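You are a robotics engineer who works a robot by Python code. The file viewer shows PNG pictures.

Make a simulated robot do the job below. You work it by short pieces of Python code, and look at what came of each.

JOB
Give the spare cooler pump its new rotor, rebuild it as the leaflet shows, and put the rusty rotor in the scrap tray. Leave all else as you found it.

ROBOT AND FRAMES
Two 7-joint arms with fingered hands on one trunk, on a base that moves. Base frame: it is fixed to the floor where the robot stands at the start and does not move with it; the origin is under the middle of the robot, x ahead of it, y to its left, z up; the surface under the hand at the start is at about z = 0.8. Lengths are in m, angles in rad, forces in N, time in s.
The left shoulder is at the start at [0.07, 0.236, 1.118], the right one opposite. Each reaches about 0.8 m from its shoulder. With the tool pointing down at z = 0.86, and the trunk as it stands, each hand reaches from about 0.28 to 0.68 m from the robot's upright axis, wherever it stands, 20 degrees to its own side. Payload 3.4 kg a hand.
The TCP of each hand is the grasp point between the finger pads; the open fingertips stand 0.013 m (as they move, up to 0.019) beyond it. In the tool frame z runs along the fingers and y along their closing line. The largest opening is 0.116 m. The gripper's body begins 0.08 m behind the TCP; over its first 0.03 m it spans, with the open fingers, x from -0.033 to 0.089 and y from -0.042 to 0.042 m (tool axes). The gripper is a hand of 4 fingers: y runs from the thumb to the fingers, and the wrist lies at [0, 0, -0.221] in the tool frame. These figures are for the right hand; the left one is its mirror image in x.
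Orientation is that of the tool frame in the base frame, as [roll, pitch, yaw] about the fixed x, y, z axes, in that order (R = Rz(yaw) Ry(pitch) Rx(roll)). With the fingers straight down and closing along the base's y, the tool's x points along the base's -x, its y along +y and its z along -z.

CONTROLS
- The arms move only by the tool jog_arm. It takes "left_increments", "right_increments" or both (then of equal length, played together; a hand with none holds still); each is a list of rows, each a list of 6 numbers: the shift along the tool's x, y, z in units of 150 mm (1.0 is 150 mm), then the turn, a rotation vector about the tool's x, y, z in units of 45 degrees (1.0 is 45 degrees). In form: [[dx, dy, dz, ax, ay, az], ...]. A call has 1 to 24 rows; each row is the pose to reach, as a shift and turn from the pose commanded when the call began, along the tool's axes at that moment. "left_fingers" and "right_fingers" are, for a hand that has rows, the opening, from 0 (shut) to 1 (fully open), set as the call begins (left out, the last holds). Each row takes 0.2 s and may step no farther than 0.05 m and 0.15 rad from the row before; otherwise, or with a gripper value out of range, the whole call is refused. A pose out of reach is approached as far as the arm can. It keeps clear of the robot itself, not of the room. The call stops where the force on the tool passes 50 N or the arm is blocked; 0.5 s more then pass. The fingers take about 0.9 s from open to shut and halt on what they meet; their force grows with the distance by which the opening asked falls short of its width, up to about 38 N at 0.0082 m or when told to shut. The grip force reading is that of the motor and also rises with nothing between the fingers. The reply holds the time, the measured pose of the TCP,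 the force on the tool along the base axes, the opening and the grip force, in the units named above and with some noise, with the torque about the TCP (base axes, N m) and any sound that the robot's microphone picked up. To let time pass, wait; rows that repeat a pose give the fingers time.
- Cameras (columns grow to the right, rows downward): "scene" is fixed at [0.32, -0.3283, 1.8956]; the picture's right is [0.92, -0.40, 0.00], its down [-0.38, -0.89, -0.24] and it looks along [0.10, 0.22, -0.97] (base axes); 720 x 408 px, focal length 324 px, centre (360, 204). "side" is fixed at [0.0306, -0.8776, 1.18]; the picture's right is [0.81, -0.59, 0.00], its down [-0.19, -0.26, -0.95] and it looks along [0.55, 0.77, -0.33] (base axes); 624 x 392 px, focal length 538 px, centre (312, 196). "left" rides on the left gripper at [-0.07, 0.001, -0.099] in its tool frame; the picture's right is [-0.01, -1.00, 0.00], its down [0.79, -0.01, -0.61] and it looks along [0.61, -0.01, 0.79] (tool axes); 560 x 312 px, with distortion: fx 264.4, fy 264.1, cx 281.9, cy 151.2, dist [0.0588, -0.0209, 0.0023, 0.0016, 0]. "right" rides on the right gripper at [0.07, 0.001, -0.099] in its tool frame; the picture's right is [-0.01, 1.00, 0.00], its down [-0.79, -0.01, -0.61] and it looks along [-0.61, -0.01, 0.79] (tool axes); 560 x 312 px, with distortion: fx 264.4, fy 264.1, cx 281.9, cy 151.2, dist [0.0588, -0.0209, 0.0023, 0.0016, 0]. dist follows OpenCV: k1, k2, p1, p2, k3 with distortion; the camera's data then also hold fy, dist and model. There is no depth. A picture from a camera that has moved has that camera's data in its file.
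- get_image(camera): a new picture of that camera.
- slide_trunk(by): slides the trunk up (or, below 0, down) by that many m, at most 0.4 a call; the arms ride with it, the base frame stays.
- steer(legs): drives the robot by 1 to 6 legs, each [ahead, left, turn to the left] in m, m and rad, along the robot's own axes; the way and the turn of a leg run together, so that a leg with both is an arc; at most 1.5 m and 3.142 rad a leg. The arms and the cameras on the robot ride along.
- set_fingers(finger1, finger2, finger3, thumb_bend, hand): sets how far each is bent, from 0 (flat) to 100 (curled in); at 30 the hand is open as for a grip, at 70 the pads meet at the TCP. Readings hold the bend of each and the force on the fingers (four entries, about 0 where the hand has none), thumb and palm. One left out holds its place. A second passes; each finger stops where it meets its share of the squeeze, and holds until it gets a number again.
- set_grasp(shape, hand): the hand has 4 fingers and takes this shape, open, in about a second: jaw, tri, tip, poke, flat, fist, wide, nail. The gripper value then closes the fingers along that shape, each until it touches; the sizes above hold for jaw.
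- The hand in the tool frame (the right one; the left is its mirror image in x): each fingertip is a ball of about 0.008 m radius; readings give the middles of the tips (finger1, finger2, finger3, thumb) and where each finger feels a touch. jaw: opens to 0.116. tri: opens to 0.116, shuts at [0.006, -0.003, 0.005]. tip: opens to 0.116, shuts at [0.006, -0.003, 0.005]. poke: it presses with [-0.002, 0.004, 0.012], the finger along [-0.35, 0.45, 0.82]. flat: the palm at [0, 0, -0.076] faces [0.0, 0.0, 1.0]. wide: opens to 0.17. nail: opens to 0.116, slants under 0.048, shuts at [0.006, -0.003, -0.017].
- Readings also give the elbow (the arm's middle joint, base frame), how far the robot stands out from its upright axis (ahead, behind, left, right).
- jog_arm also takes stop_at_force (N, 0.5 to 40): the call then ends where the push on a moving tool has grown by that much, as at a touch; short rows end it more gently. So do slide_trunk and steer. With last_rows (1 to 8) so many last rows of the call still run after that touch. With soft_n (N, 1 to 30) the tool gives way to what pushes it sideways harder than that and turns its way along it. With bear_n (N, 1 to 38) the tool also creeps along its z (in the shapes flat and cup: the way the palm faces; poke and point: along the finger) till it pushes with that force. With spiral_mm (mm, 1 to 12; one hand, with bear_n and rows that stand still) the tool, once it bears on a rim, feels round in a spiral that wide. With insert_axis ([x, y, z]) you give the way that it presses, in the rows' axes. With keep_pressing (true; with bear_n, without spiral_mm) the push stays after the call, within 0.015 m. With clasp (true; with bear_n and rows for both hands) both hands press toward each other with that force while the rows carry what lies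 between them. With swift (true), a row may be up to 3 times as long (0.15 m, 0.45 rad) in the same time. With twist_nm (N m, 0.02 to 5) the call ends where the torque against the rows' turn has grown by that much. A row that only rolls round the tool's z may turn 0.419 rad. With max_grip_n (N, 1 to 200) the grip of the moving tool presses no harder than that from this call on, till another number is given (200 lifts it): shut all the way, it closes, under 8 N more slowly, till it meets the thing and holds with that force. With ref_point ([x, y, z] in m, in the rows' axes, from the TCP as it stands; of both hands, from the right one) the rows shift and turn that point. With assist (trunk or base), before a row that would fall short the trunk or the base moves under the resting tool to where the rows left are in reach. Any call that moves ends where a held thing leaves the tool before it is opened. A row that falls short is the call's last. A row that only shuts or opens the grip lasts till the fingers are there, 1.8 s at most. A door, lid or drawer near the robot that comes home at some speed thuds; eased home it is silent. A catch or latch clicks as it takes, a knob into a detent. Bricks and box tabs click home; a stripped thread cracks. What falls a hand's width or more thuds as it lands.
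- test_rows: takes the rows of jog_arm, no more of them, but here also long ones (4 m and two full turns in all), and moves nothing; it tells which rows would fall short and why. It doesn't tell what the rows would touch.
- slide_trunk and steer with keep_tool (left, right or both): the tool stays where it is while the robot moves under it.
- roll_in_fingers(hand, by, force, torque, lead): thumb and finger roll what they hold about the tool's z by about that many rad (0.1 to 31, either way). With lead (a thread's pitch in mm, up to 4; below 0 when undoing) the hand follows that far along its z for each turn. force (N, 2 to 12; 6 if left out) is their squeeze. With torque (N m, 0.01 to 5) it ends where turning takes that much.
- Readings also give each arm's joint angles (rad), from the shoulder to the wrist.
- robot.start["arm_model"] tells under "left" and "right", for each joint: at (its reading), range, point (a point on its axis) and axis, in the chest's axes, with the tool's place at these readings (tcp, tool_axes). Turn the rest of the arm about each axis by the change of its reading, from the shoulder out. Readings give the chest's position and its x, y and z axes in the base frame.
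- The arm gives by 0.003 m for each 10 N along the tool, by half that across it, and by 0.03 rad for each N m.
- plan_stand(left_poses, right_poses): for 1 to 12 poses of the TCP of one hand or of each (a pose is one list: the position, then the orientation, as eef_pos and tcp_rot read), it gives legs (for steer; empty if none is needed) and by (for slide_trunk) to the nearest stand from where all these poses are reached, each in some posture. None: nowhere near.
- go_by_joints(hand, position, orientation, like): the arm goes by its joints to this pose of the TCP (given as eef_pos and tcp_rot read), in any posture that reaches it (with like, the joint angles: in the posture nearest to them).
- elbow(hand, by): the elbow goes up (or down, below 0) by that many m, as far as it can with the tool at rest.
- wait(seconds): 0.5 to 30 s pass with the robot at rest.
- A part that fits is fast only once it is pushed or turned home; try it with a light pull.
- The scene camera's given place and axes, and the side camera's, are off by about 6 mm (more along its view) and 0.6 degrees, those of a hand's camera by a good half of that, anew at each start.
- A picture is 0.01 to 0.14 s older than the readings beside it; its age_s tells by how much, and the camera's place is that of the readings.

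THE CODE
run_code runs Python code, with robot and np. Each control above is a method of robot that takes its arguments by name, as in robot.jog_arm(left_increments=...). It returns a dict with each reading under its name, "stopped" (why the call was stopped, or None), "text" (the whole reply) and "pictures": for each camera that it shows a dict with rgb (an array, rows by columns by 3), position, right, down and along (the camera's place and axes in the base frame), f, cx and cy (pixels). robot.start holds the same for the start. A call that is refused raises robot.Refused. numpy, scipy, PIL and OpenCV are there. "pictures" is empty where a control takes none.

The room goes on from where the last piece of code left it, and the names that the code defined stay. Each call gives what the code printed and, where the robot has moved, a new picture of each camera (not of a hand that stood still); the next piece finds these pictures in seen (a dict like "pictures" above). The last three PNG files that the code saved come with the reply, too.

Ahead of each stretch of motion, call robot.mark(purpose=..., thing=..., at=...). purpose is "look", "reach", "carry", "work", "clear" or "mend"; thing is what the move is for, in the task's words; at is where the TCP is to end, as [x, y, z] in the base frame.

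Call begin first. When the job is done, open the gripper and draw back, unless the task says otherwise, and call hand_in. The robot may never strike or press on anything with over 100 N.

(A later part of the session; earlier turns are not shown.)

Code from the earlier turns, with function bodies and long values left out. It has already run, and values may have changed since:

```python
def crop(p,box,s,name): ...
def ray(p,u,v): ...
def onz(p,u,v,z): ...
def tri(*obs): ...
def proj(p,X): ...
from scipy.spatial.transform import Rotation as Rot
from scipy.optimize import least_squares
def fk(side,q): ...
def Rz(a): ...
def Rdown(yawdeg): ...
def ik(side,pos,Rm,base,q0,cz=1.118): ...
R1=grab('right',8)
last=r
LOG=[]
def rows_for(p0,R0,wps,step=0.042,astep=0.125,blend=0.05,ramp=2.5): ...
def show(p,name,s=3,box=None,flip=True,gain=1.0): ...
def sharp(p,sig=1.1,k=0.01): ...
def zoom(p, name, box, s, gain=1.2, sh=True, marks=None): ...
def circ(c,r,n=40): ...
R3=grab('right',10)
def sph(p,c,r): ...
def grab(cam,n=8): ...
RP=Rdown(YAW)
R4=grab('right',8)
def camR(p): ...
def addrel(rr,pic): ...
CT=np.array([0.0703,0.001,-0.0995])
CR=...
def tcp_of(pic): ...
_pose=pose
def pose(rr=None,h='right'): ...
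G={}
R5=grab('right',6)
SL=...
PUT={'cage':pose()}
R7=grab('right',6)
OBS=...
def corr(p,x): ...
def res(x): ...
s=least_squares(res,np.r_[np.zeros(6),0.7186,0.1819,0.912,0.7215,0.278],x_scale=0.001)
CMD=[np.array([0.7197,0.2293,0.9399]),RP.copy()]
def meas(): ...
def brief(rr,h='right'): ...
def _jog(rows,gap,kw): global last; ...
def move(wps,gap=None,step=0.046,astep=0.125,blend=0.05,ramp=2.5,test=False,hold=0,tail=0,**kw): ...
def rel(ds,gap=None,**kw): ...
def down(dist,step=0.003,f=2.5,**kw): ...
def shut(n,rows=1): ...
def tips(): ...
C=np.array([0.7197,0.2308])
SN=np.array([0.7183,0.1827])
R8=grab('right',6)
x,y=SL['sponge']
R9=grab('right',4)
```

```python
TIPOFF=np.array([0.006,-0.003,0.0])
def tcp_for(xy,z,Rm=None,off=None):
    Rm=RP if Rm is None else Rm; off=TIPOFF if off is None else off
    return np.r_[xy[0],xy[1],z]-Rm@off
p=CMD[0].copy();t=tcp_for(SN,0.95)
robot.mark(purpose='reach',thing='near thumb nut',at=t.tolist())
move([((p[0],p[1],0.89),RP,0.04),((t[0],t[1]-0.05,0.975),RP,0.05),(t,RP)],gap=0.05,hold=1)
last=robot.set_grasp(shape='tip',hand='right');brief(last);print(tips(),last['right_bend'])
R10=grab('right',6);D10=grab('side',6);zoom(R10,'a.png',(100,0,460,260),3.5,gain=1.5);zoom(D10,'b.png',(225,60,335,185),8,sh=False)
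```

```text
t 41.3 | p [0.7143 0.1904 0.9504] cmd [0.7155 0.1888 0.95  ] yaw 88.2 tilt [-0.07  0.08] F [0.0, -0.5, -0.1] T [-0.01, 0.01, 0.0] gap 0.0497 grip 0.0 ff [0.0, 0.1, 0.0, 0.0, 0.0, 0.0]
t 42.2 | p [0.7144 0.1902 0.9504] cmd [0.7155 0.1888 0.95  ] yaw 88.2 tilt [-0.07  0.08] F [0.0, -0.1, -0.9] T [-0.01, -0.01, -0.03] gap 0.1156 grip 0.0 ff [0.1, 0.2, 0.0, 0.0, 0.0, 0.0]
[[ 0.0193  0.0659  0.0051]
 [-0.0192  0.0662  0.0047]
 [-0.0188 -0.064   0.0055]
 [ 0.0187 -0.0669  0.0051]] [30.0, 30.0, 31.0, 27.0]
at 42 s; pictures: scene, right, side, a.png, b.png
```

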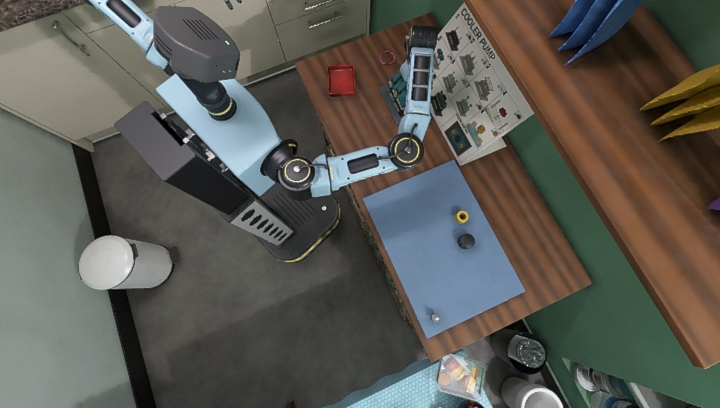

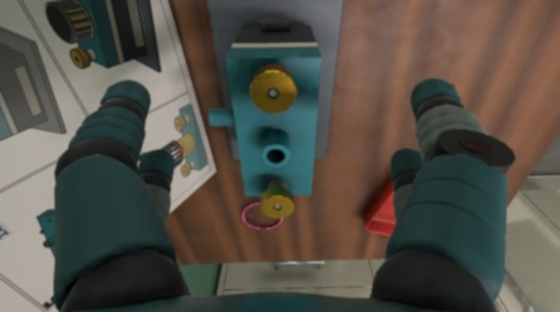

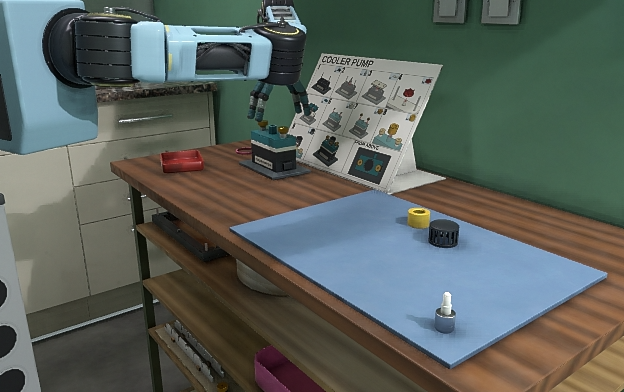

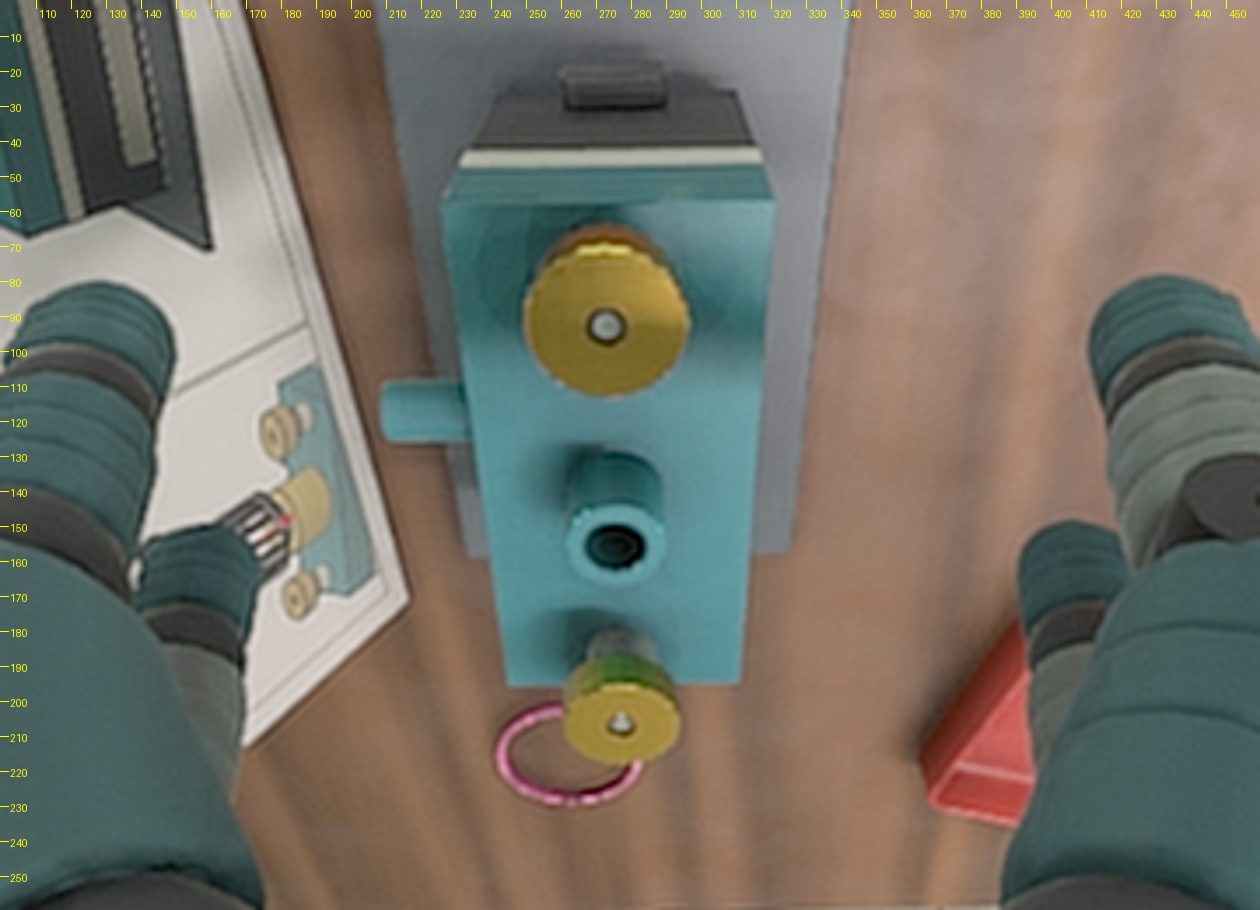

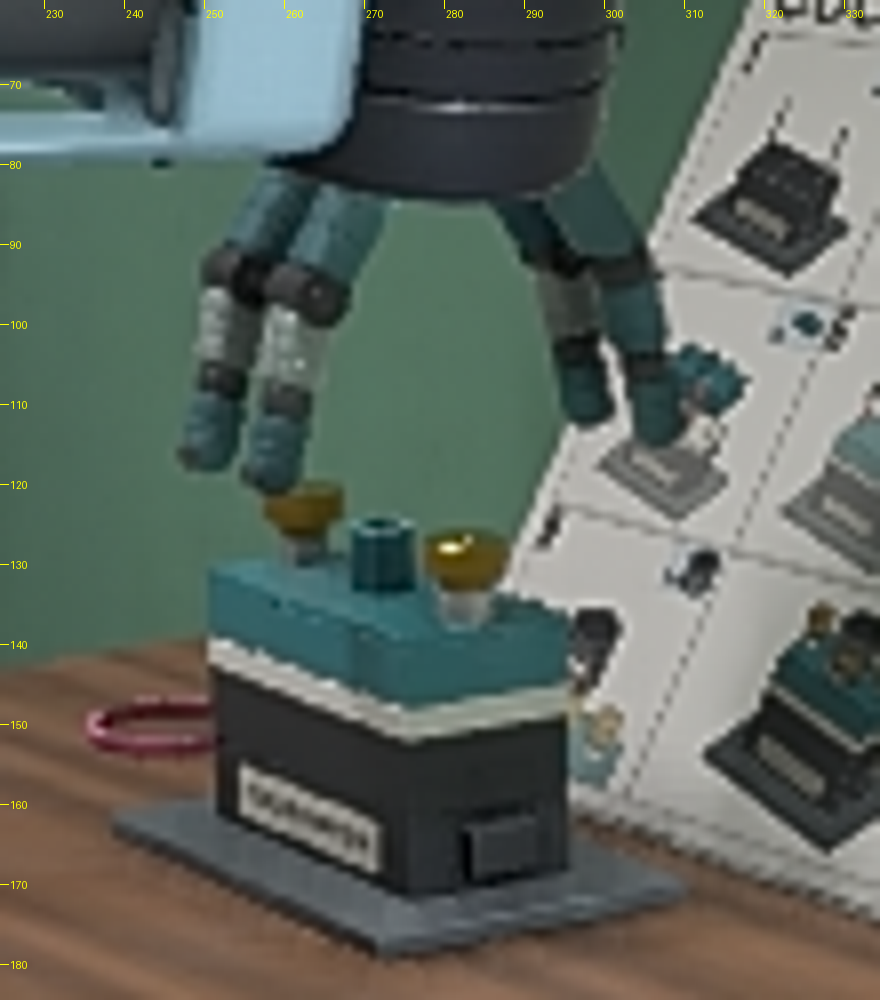

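```python
t=tcp_for(SN,0.934,off=np.array([0.009,-0.002,0]))
move([(t,RP)],gap=0.038,step=0.008,ramp=1.5,tail=1)
print(tips(),last['right_bend'])
R11=grab('right',6);D11=grab('side',6);zoom(R11,'a.png',(100,0,460,260),3.5,gain=1.5);zoom(D11,'b.png',(225,60,335,185),8,sh=False)
```

```text
t 43.6 | p [0.7156 0.1915 0.934 ] cmd [0.7166 0.1918 0.934 ] yaw 88.2 tilt [-0.1   0.06] F [0.6, -0.1, 0.1] T [-0.02, 0.0, 0.02] gap 0.0423 grip 3.6 ff [0.0, 0.1, 0.0, 0.1, 0.0, 0.0]
[[ 0.0198  0.0298  0.0043]
 [-0.019   0.0301  0.0045]
 [-0.0193 -0.0295  0.0047]
 [ 0.0193 -0.0287  0.0049]] [55.0, 55.0, 55.0, 56.0]
at 44 s; pictures: scene, right, side, a.png, b.png
```

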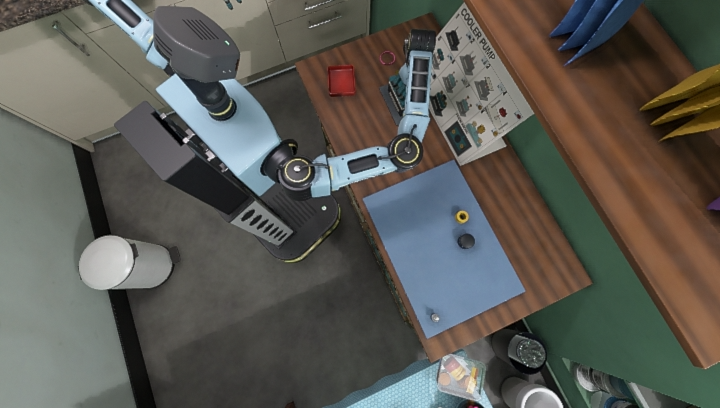

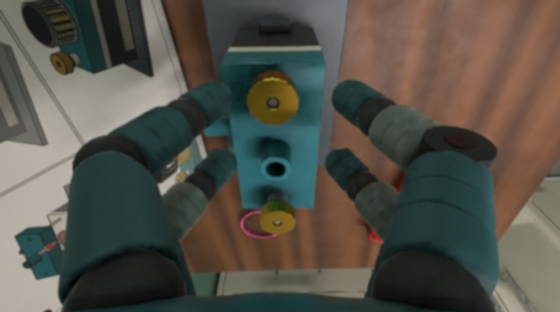

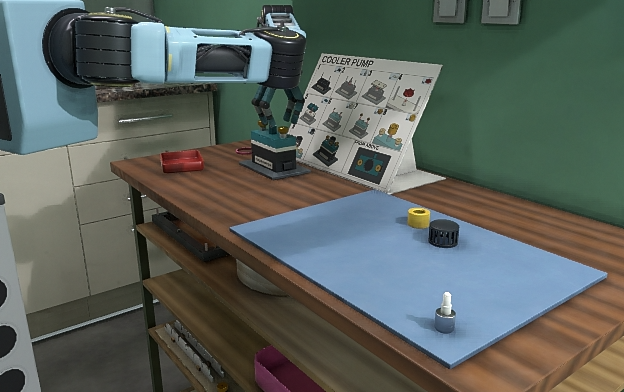

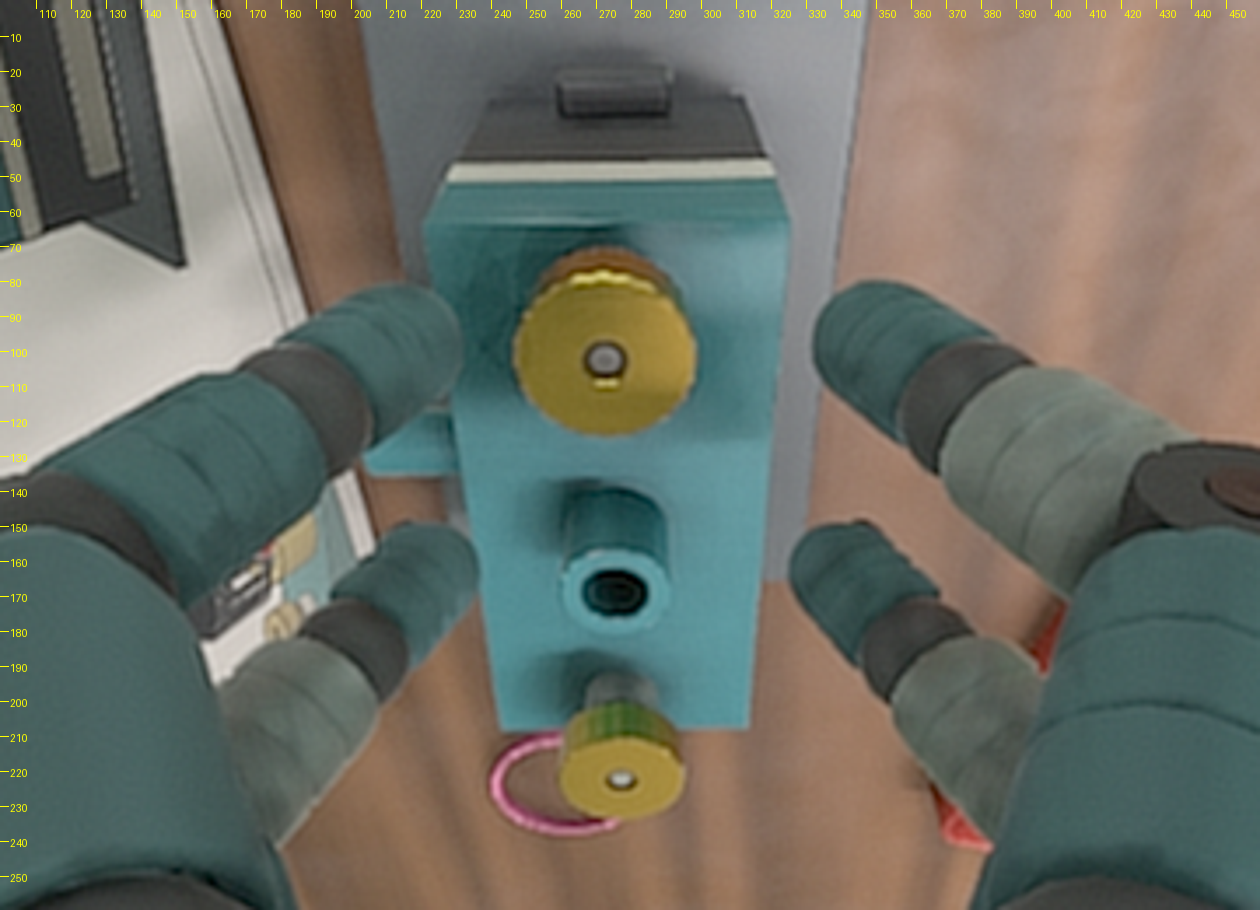

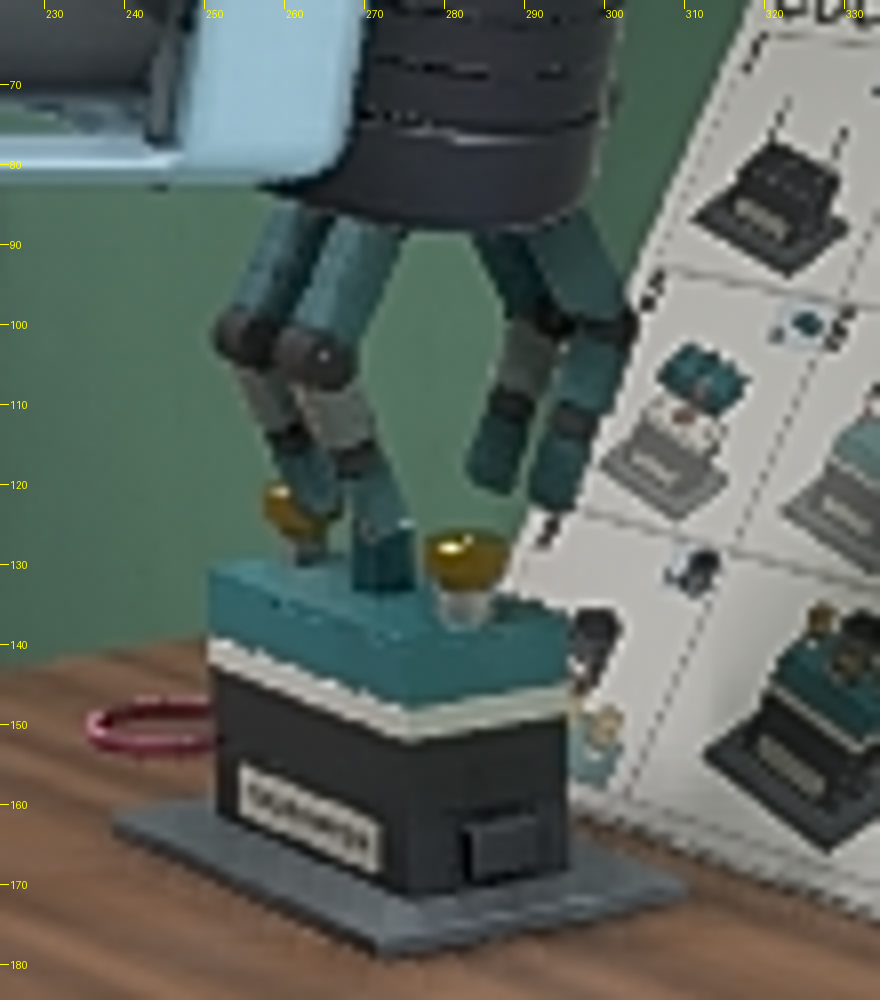

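```python
SN=np.array([0.7192,0.1825]);SF=np.array([0.7221,0.2783]);C=(SN+SF)/2
TIPOFF=np.array([0.019,0,0])
t=tcp_for(SF,0.912)
robot.mark(purpose='reach',thing='far thumb nut',at=t.tolist())
move([((t[0],t[1],0.942),RP,0.02),(t,RP)],step=0.035,ramp=2)
print(tips())
R12=grab('right',6);D12=grab('side',6)
pin=CMD[0]+CMD[1]@np.array([0.019,0,0.005])
pm,Rm=tcp_of(R12)
zoom(R12,'a.png',(180,30,380,200),6,gain=1.5,marks=[circ(pm+Rm@np.array([0.019,0,-0.001]),0.014)]);zoom(D12,'b.png',(225,90,315,165),10,sh=False)
```

```text
t 45.2 | p [0.7215 0.2969 0.913 ] cmd [0.7227 0.2973 0.912 ] yaw 88.2 tilt [-0.11 -0.03] F [0.7, -0.5, -0.5] T [-0.01, 0.03, -0.02] gap 0.0382 grip 0.0 ff [0.0, 0.1, 0.0, 0.0, 0.1, 0.0]
[[ 0.0187  0.0264  0.0049]
 [-0.0188  0.0258  0.0029]
 [-0.0191 -0.0264  0.0037]
 [ 0.0189 -0.0266  0.005 ]]
at 45 s; pictures: scene, right, side, a.png, b.png
```

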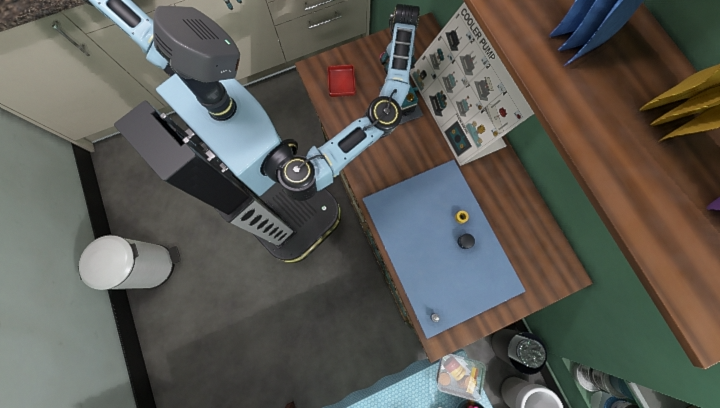

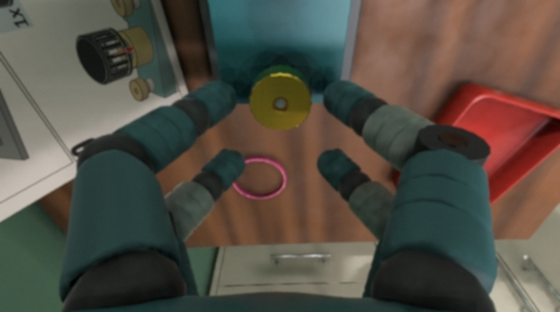

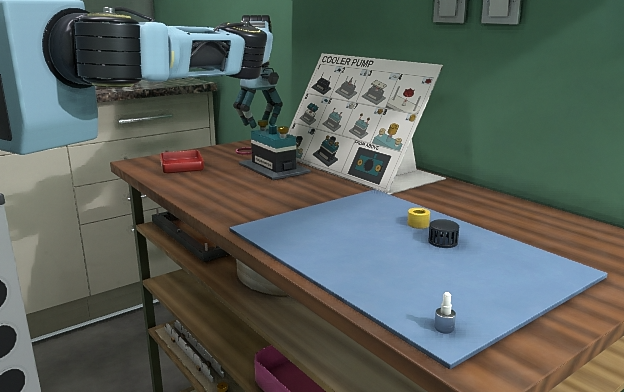

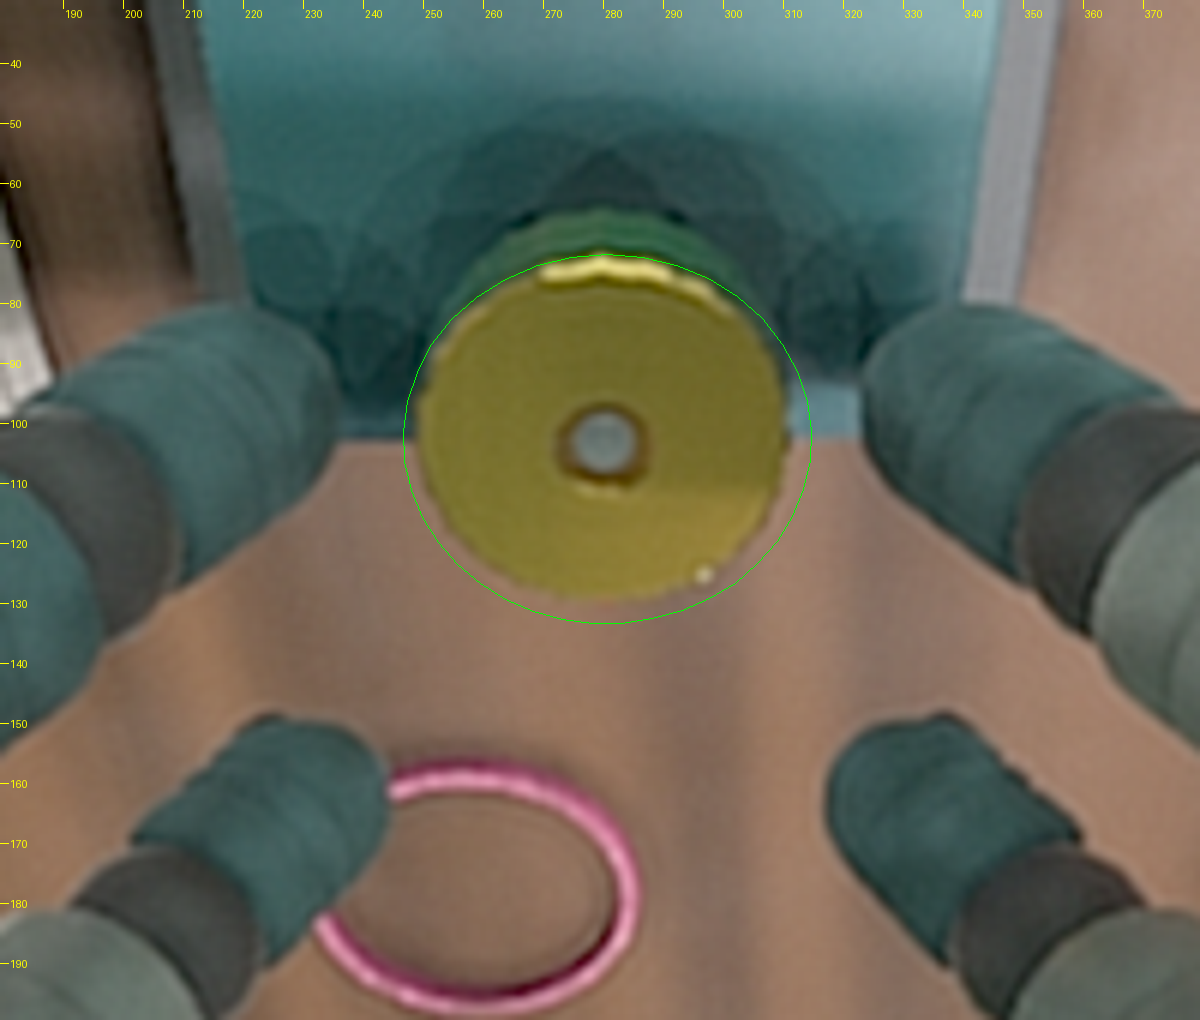

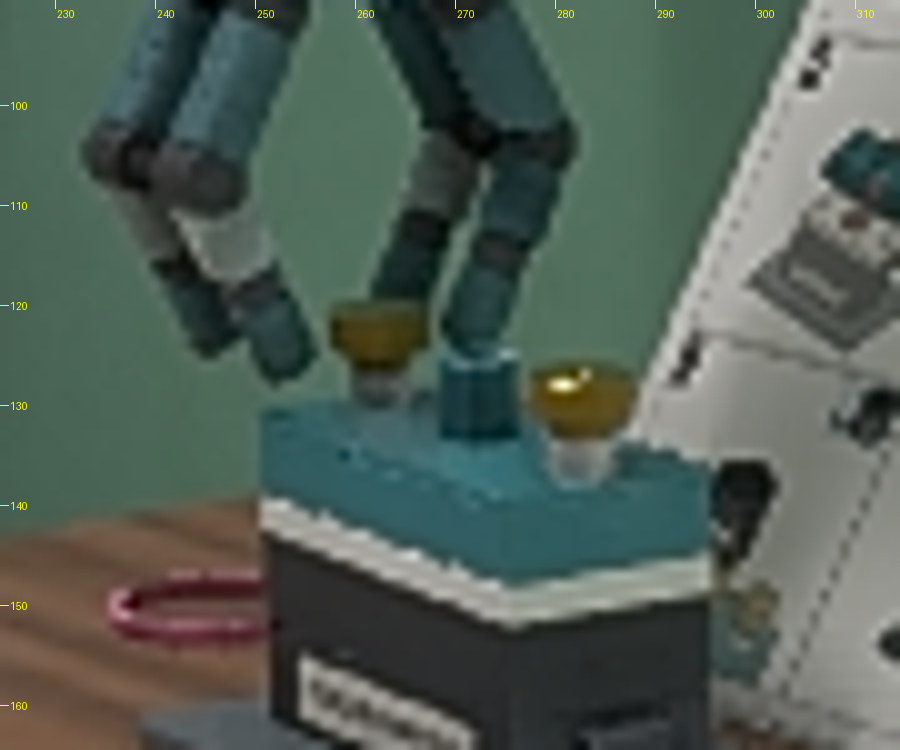

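```python
def roll(by,**kw):
    global last
    last=robot.roll_in_fingers(hand='right',by=by,**kw);LOG.append(last['text'])
    CMD[0][2]=meas()[0][2];brief(last);print(tips(),last['right_joint angles']);return last
print(last['right_joint angles'])
robot.mark(purpose='work',thing='far thumb nut',at=CMD[0].tolist())
roll(-6.28,lead=-1.0,force=7)
R13=grab('right',6);D13=grab('side',6)
zoom(R13,'a.png',(180,30,380,200),6,gain=1.5);zoom(D13,'b.png',(225,90,315,165),10,sh=False)
```

```text
[1.489, 0.182, -1.325, 0.85, -1.784, 1.686, 1.059]
t 72.1 | p [0.7283 0.2949 0.9129] cmd [0.7227 0.2973 0.9129] yaw -89.5 tilt [ 0.83 -0.35] F [-0.4, -0.4, -0.3] T [0.01, 0.04, -0.05] gap 0.0064 grip 6.9 ff [0.1, 5.1, 5.4, 0.1, 0.0, 0.0]
   > right_mean force: [-0.22, -0.99, -1.19]
   > right_touch: [-, [-0.0149, 0.0129, 0.0042], [-0.0165, -0.0088, 0.0039], -]
   > fingers rolled: -3.246
   > strokes: 3
   > stopped: the grip shut on nothing
[[ 0.0195  0.0066  0.0043]
 [-0.0196  0.0178  0.0037]
 [-0.0198 -0.0136  0.004 ]
 [ 0.0179 -0.0057  0.0031]] [1.55, 0.185, -1.459, 0.827, -1.676, 1.63, -2.131]
at 73 s; pictures: scene, right, side, a.png, b.png
```

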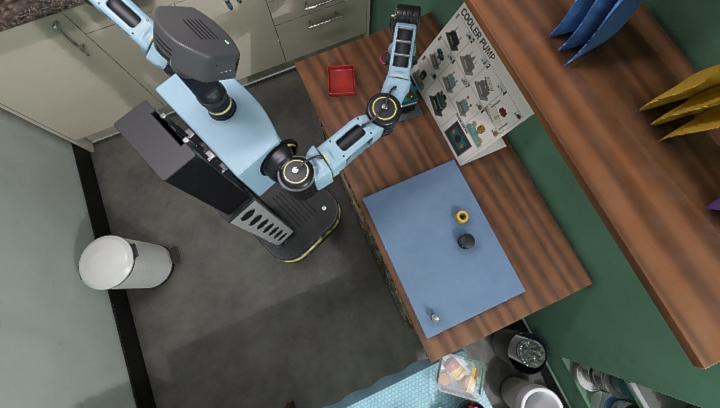

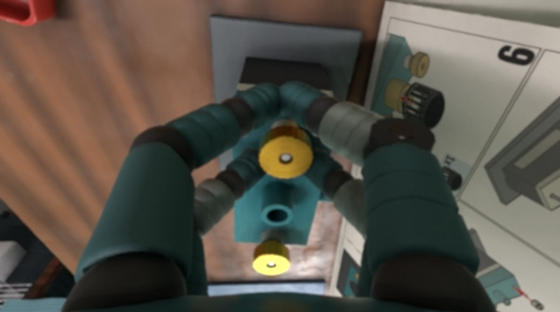

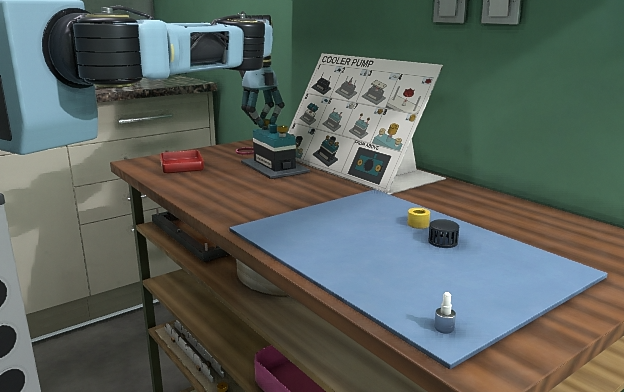

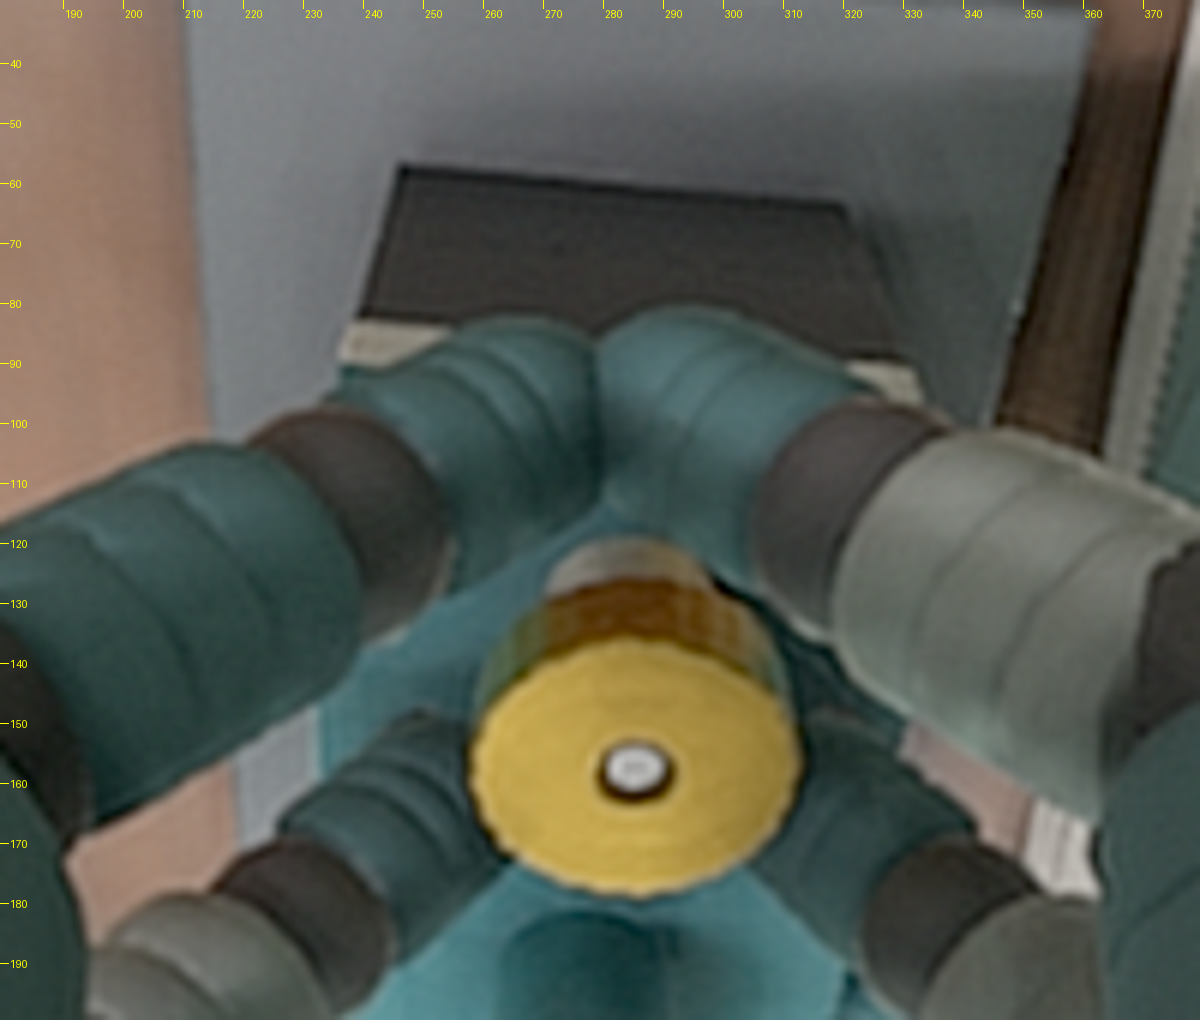

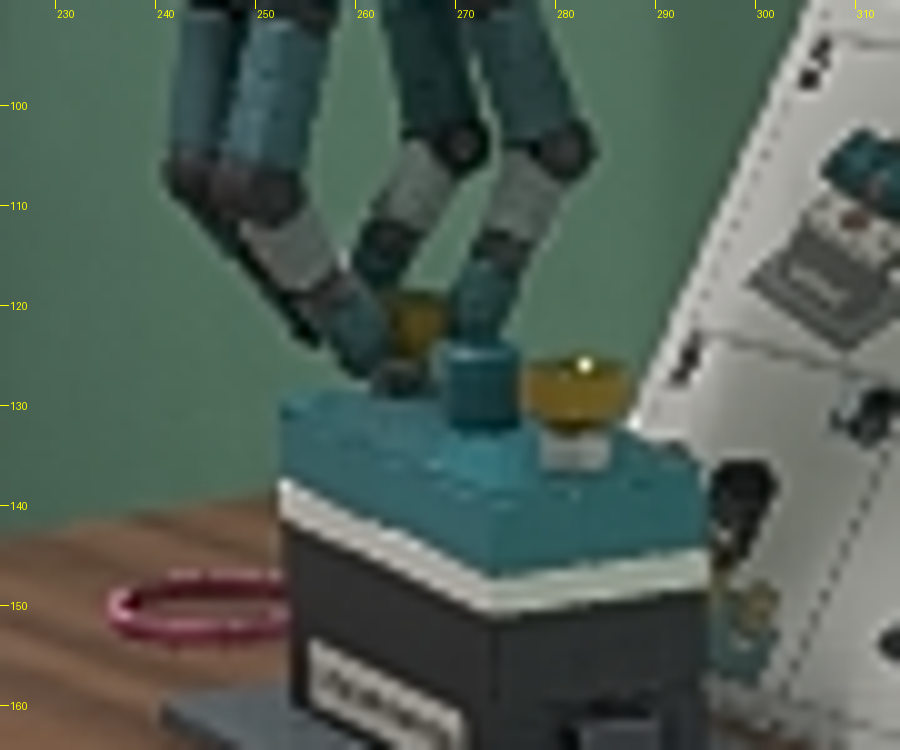

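```python
zoom(R13,'a.png',(200,130,360,290),7,gain=1.2)
CAMT={'position':CT,'right':CR[:,0],'down':CR[:,1],'along':CR[:,2],'f':R13['f'],'fy':R13['fy'],'cx':R13['cx']-1.6,'cy':R13['cy']-0.5,'dist':R13['dist']}
def camat(p,Rm):
    q=dict(CAMT);q['position']=p+Rm@CT;M=Rm@CR;q['right'],q['down'],q['along']=M.T;return q
m=meas();print(m[0]);q=camat(*m)
a=onz(q,285.2,157.5,0.9125);b=onz(q,271.3,264,0.9125);print(a,b,np.linalg.norm(a-b),np.degrees(np.arctan2(*(a-b)[[1,0]])))
print(onz(camat(np.array([0.7227,0.2973,0.9125]),RP),280.2,103,0.9125))
print(LOG[-1])
```

```text
[0.7283 0.2947 0.9128]
[0.731  0.2844 0.9125] [0.7222 0.1885 0.9125] 0.09633288133245844 84.752104810491
[0.7216 0.2781 0.9125]
time: 72.1
left_eef_pos: [0.2611, 0.7259, 1.0197]
left_tcp_rot: [-3.141, -0.003, -2.759]
left_ft_force: [-0.8, -0.5, 0.6]
left_mean force: [0.06, -0.23, 0.15]
left_torque: [0.02, -0.01, -0.02]
left_finger_gap: 0.1159
left_gripper_force: 0.1
left_shape: jaw
left_bend: [30.0, 30.0, 30.0, 30.0]
left_finger forces: [0.2, 0.1, 0.0, 0.0, 0.0, 0.1]
left_fingertips: [[-0.0189, 0.0663, 0.0052], [0.0195, 0.0663, 0.0054], [0.0195, -0.067, 0.0042], [-0.0183, -0.0658, 0.0045]]
left_joint angles: [0.529, 2.086, -0.45, 1.941, -1.112, 1.534, -1.456]
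left_elbow: [-0.0257, 0.619, 1.2405]
right_eef_pos: [0.7287, 0.295, 0.9127]
right_tcp_rot: [3.126, 0.007, 1.58]
right_ft_force: [-0.4, -0.4, -0.3]
right_mean force: [-0.22, -0.99, -1.19]
right_torque: [0.01, 0.04, -0.05]
right_finger_gap: 0.0064
right_gripper_force: 6.9
right_shape: tip
right_bend: [71.0, 64.0, 66.0, 72.0]
right_finger forces: [0.1, 5.1, 5.4, 0.1, 0.0, 0.0]
right_fingertips: [[0.0195, 0.0066, 0.0043], [-0.0196, 0.0178, 0.0037], [-0.0198, -0.0136, 0.004], [0.0179, -0.0057, 0.0031]]
right_touch: [-, [-0.0149, 0.0129, 0.0042], [-0.0165, -0.0088, 0.0039], -]
right_joint angles: [1.55, 0.185, -1.459, 0.827, -1.676, 1.63, -2.131]
right_elbow: [0.54, 0.0494, 1.1183]
trunk travel left (down, up): [-0.627, 0.313]
robot x, y, heading: [0.1265, 0.164, 0.378]
stands out: [0.665, 0.263, 0.552, 0.326]
chest position: [0.1273, 0.1642, 1.1202]
chest axes: [[0.9277, 0.3732, -0.0025], [-0.3732, 0.9277, -0.0012], [0.0019, 0.002, 1.0]]
fingers rolled: -3.246
strokes: 3
stopped: the grip shut on nothing
at 75 s; pictures: a.png
```

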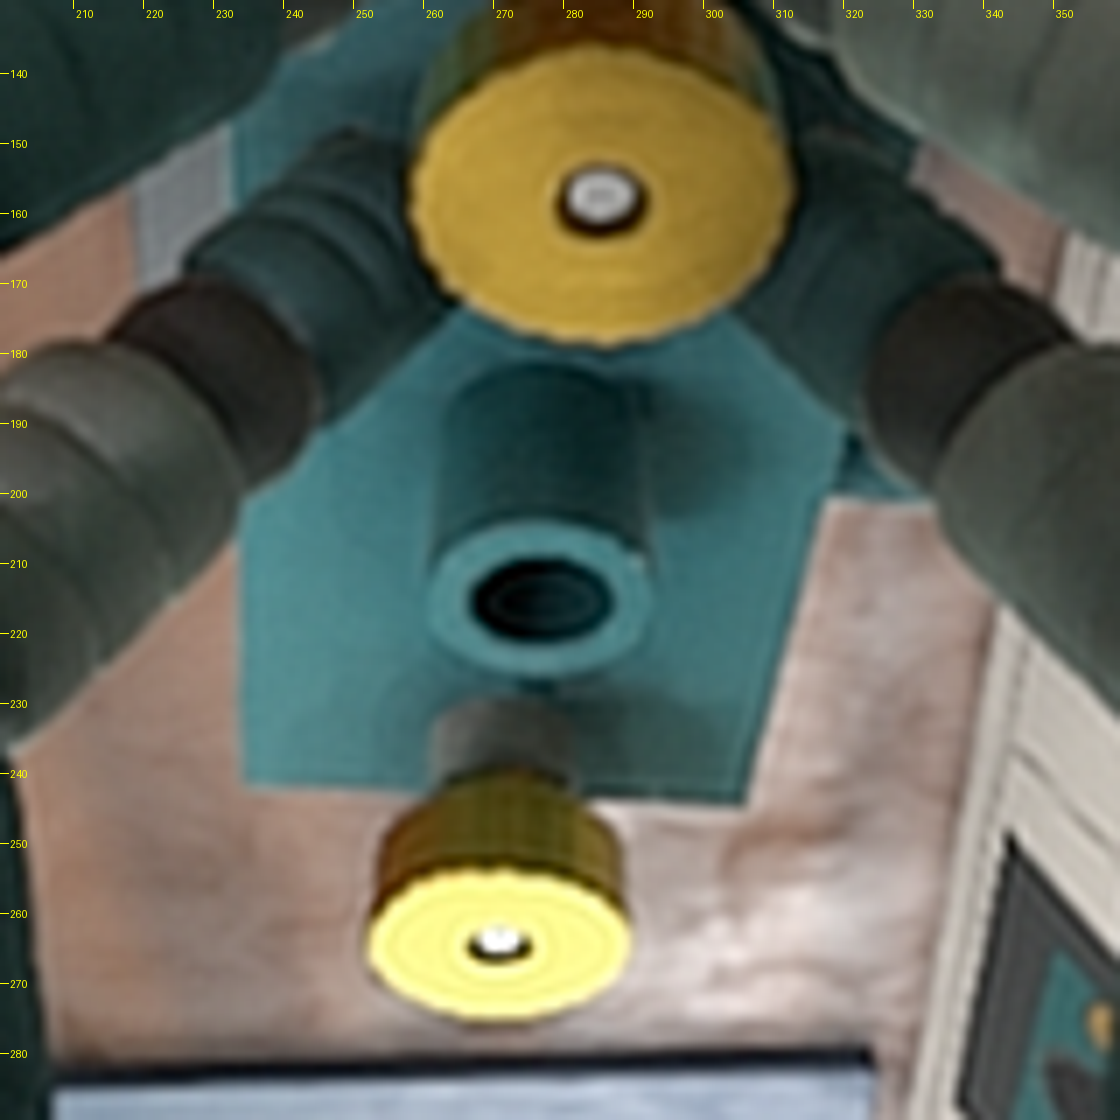

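```python
SF=np.array([0.731,0.2844]);SN=np.array([0.7222,0.1885])
m=meas();CMD[0]=m[0].copy();CMD[1]=m[1].copy()
def yaw_of(Rm): return np.degrees(np.arctan2(-Rm[1,0],-Rm[0,0]))
def to_rows(ps):
    p0,R0=CMD;return [np.r_[R0.T@(p-p0)/0.15,Rot.from_matrix(R0.T@Rm).as_rotvec()/(np.pi/4)].tolist() for p,Rm in ps]
def prof(total,vmax,ramp=2.5):
    L=abs(total)/vmax;n=max(1,int(np.ceil(L)))
    while True:
        v=np.minimum(1,np.minimum(np.arange(1,n+1),np.arange(n,0,-1))/ramp)
        if v.sum()>=L: break
        n+=1
    return np.cumsum(v)/v.sum()
p0=CMD[0].copy();pin0=p0+CMD[1]@np.array([0.019,0,0])
ps=[(p0+[0,0,0.001],CMD[1]),(p0+[0,0,0.012],CMD[1])]
for s in prof(285,20):
    y=270.5-285.5*s;k=min(1,s/0.55);k=k*k*(3-2*k)
    xy=pin0[:2]*(1-k)+SF*k
    z=0.912+0.024*min(1,(1-s)/0.25) if s>0.5 else 0.936
    ps.append((tcp_for(xy,z,Rdown(y)),Rdown(y)))
rows=to_rows(ps);print(len(rows));print(np.array([p for p,_ in ps]))
print(robot.test_rows(right_increments=rows)['text'])
try:
    print(robot.test_rows(right_increments=[[0,0,0,0,0,0.3*i] for i in range(1,5)],ref_point=[0.019,0,0])['text'])
except Exception as e: print('E',e)
```

```text
18
[[0.7283 0.2947 0.9138]
 [0.7283 0.2947 0.9248]
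 [0.7257 0.2946 0.936 ]
 [0.7208 0.2944 0.936 ]
 [0.7157 0.2943 0.936 ]
 [0.7123 0.2946 0.936 ]
 [0.7109 0.2953 0.936 ]
 [0.7117 0.2965 0.936 ]
 [0.7146 0.2981 0.936 ]
 [0.7193 0.3001 0.936 ]
 [0.7252 0.3025 0.936 ]
 [0.7316 0.3034 0.936 ]
 [0.738  0.302  0.936 ]
 [0.7436 0.2986 0.9333]
 [0.7477 0.2935 0.9267]
 [0.7498 0.2873 0.92  ]
 [0.7499 0.2821 0.9147]
 [0.7494 0.2795 0.912 ]]
right hand would fall short: row 12, 13, 14, 15, 16, 17, 18 (row 12: joint 7 at its end (1 is at the shoulder); short by 0.004 m and 2.234 rad; another posture of the arm reaches the last pose; with assist the robot looks for a place from which the rows are in reach)
right fingertips at the last pose, as now bent (base frame): [[0.733, 0.291, 0.909], [0.772, 0.291, 0.908], [0.764, 0.262, 0.908], [0.731, 0.279, 0.909]]
every row is in reach
right fingertips at the last pose, as now bent (base frame): [[0.732, 0.309, 0.91], [0.708, 0.278, 0.908], [0.69, 0.303, 0.908], [0.724, 0.318, 0.91]]
at 77 s; pictures: scene, side
```

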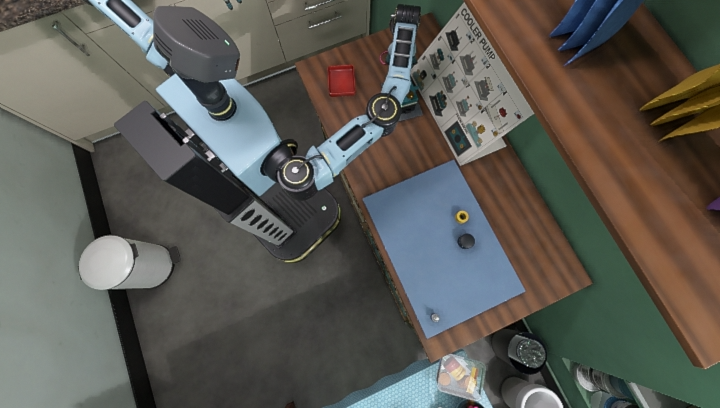

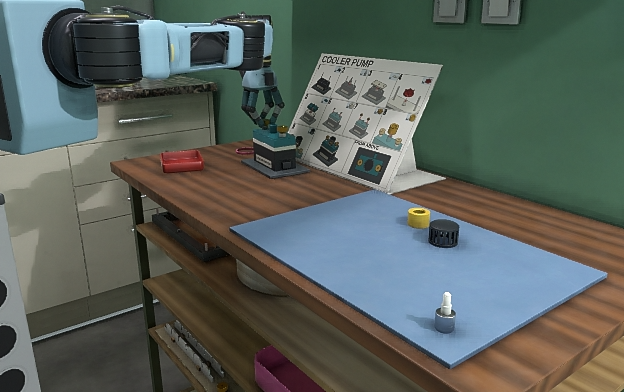

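```python
def to_rows(ps):
    p0,R0=CMD;out=[];prev=np.zeros(3)
    for p,Rm in ps:
        v=Rot.from_matrix(R0.T@Rm).as_rotvec();n=np.linalg.norm(v)
        if n>1e-6:
            w=v*(1-2*np.pi/n)
            if np.linalg.norm(w-prev)<np.linalg.norm(v-prev): v=w
        prev=v;out.append(np.r_[R0.T@(p-p0)/0.15,v/(np.pi/4)].tolist())
    return out
rows=to_rows(ps);print(np.array(rows)[:,3:])
print(robot.test_rows(right_increments=rows)['text'])
```

```text
[[ 0.      0.      0.    ]
 [ 0.      0.      0.    ]
 [ 0.0187  0.0071  0.176 ]
 [ 0.0197  0.0045  0.5285]
 [ 0.0205  0.0011  0.9691]
 [ 0.0209 -0.0026  1.4096]
 [ 0.021  -0.0064  1.8502]
 [ 0.0206 -0.0104  2.2908]
 [ 0.0196 -0.0146  2.7314]
 [ 0.0181 -0.0191  3.1719]
 [ 0.0159 -0.024   3.6125]
 [ 0.0128 -0.0292  4.0531]
 [ 0.0085 -0.035   4.4936]
 [ 0.0027 -0.0415  4.9341]
 [-0.0053 -0.049   5.3747]
 [-0.0168 -0.0581  5.8151]
 [-0.03   -0.0673  6.1675]
 [-0.0387 -0.0728  6.3436]]
every row is in reach
right fingertips at the last pose, as now bent (base frame): [[0.733, 0.291, 0.909], [0.772, 0.291, 0.908], [0.764, 0.262, 0.908], [0.731, 0.279, 0.909]]
at 79 s; pictures: scene, side
```

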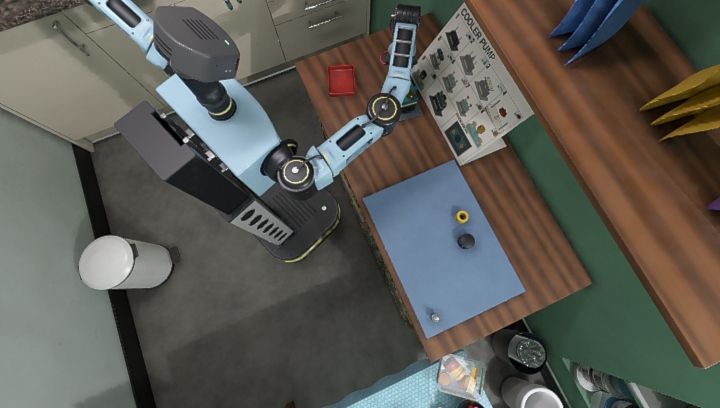

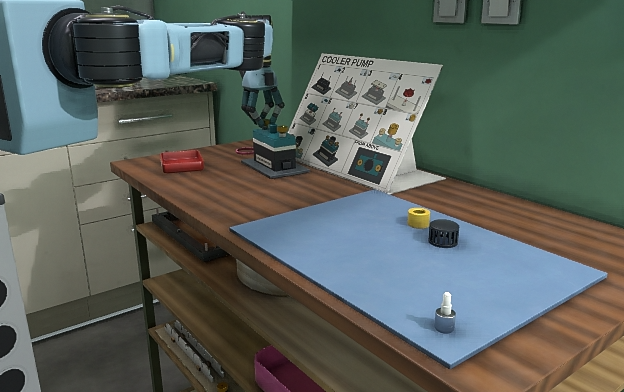

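```python
robot.mark(purpose='mend',thing='far thumb nut',at=ps[-1][0].tolist())
_jog([[0.]*6]+rows,0.038,dict(swift=True))
print(last['right_joint angles'],tips())
def look(box=(180,30,380,200),sbox=(235,95,315,165),marks=None,gain=1.4,s=5):
    global RH,DS
    RH=grab('right',5);DS=grab('side',5)
    q=camat(*CMD);q['rgb']=RH['rgb']
    zoom(q,'a.png',box,s,gain=gain,marks=marks);zoom(DS,'b.png',sbox,10,sh=False)
    return q
q=look(marks=[circ(np.r_[SF,0.913],0.013),circ(np.r_[SF,0.913],0.003)])
```

```text
t 83.7 | p [0.7489 0.2803 0.9111] cmd [0.7494 0.2795 0.912 ] yaw -15.2 tilt [-0.22  0.46] F [0.4, 0.4, -0.3] T [-0.01, 0.02, 0.0] gap 0.0384 grip 0.1 ff [0.0, 0.1, 0.0, 0.0, 0.0, 0.0]
[1.529, 0.166, -1.386, 0.696, -1.728, 1.648, 2.74] [[ 0.0191  0.0269  0.0041]
 [-0.019   0.0274  0.0047]
 [-0.019  -0.0268  0.0041]
 [ 0.0178 -0.0263  0.0052]]
at 84 s; pictures: scene, right, side, a.png, b.png
```

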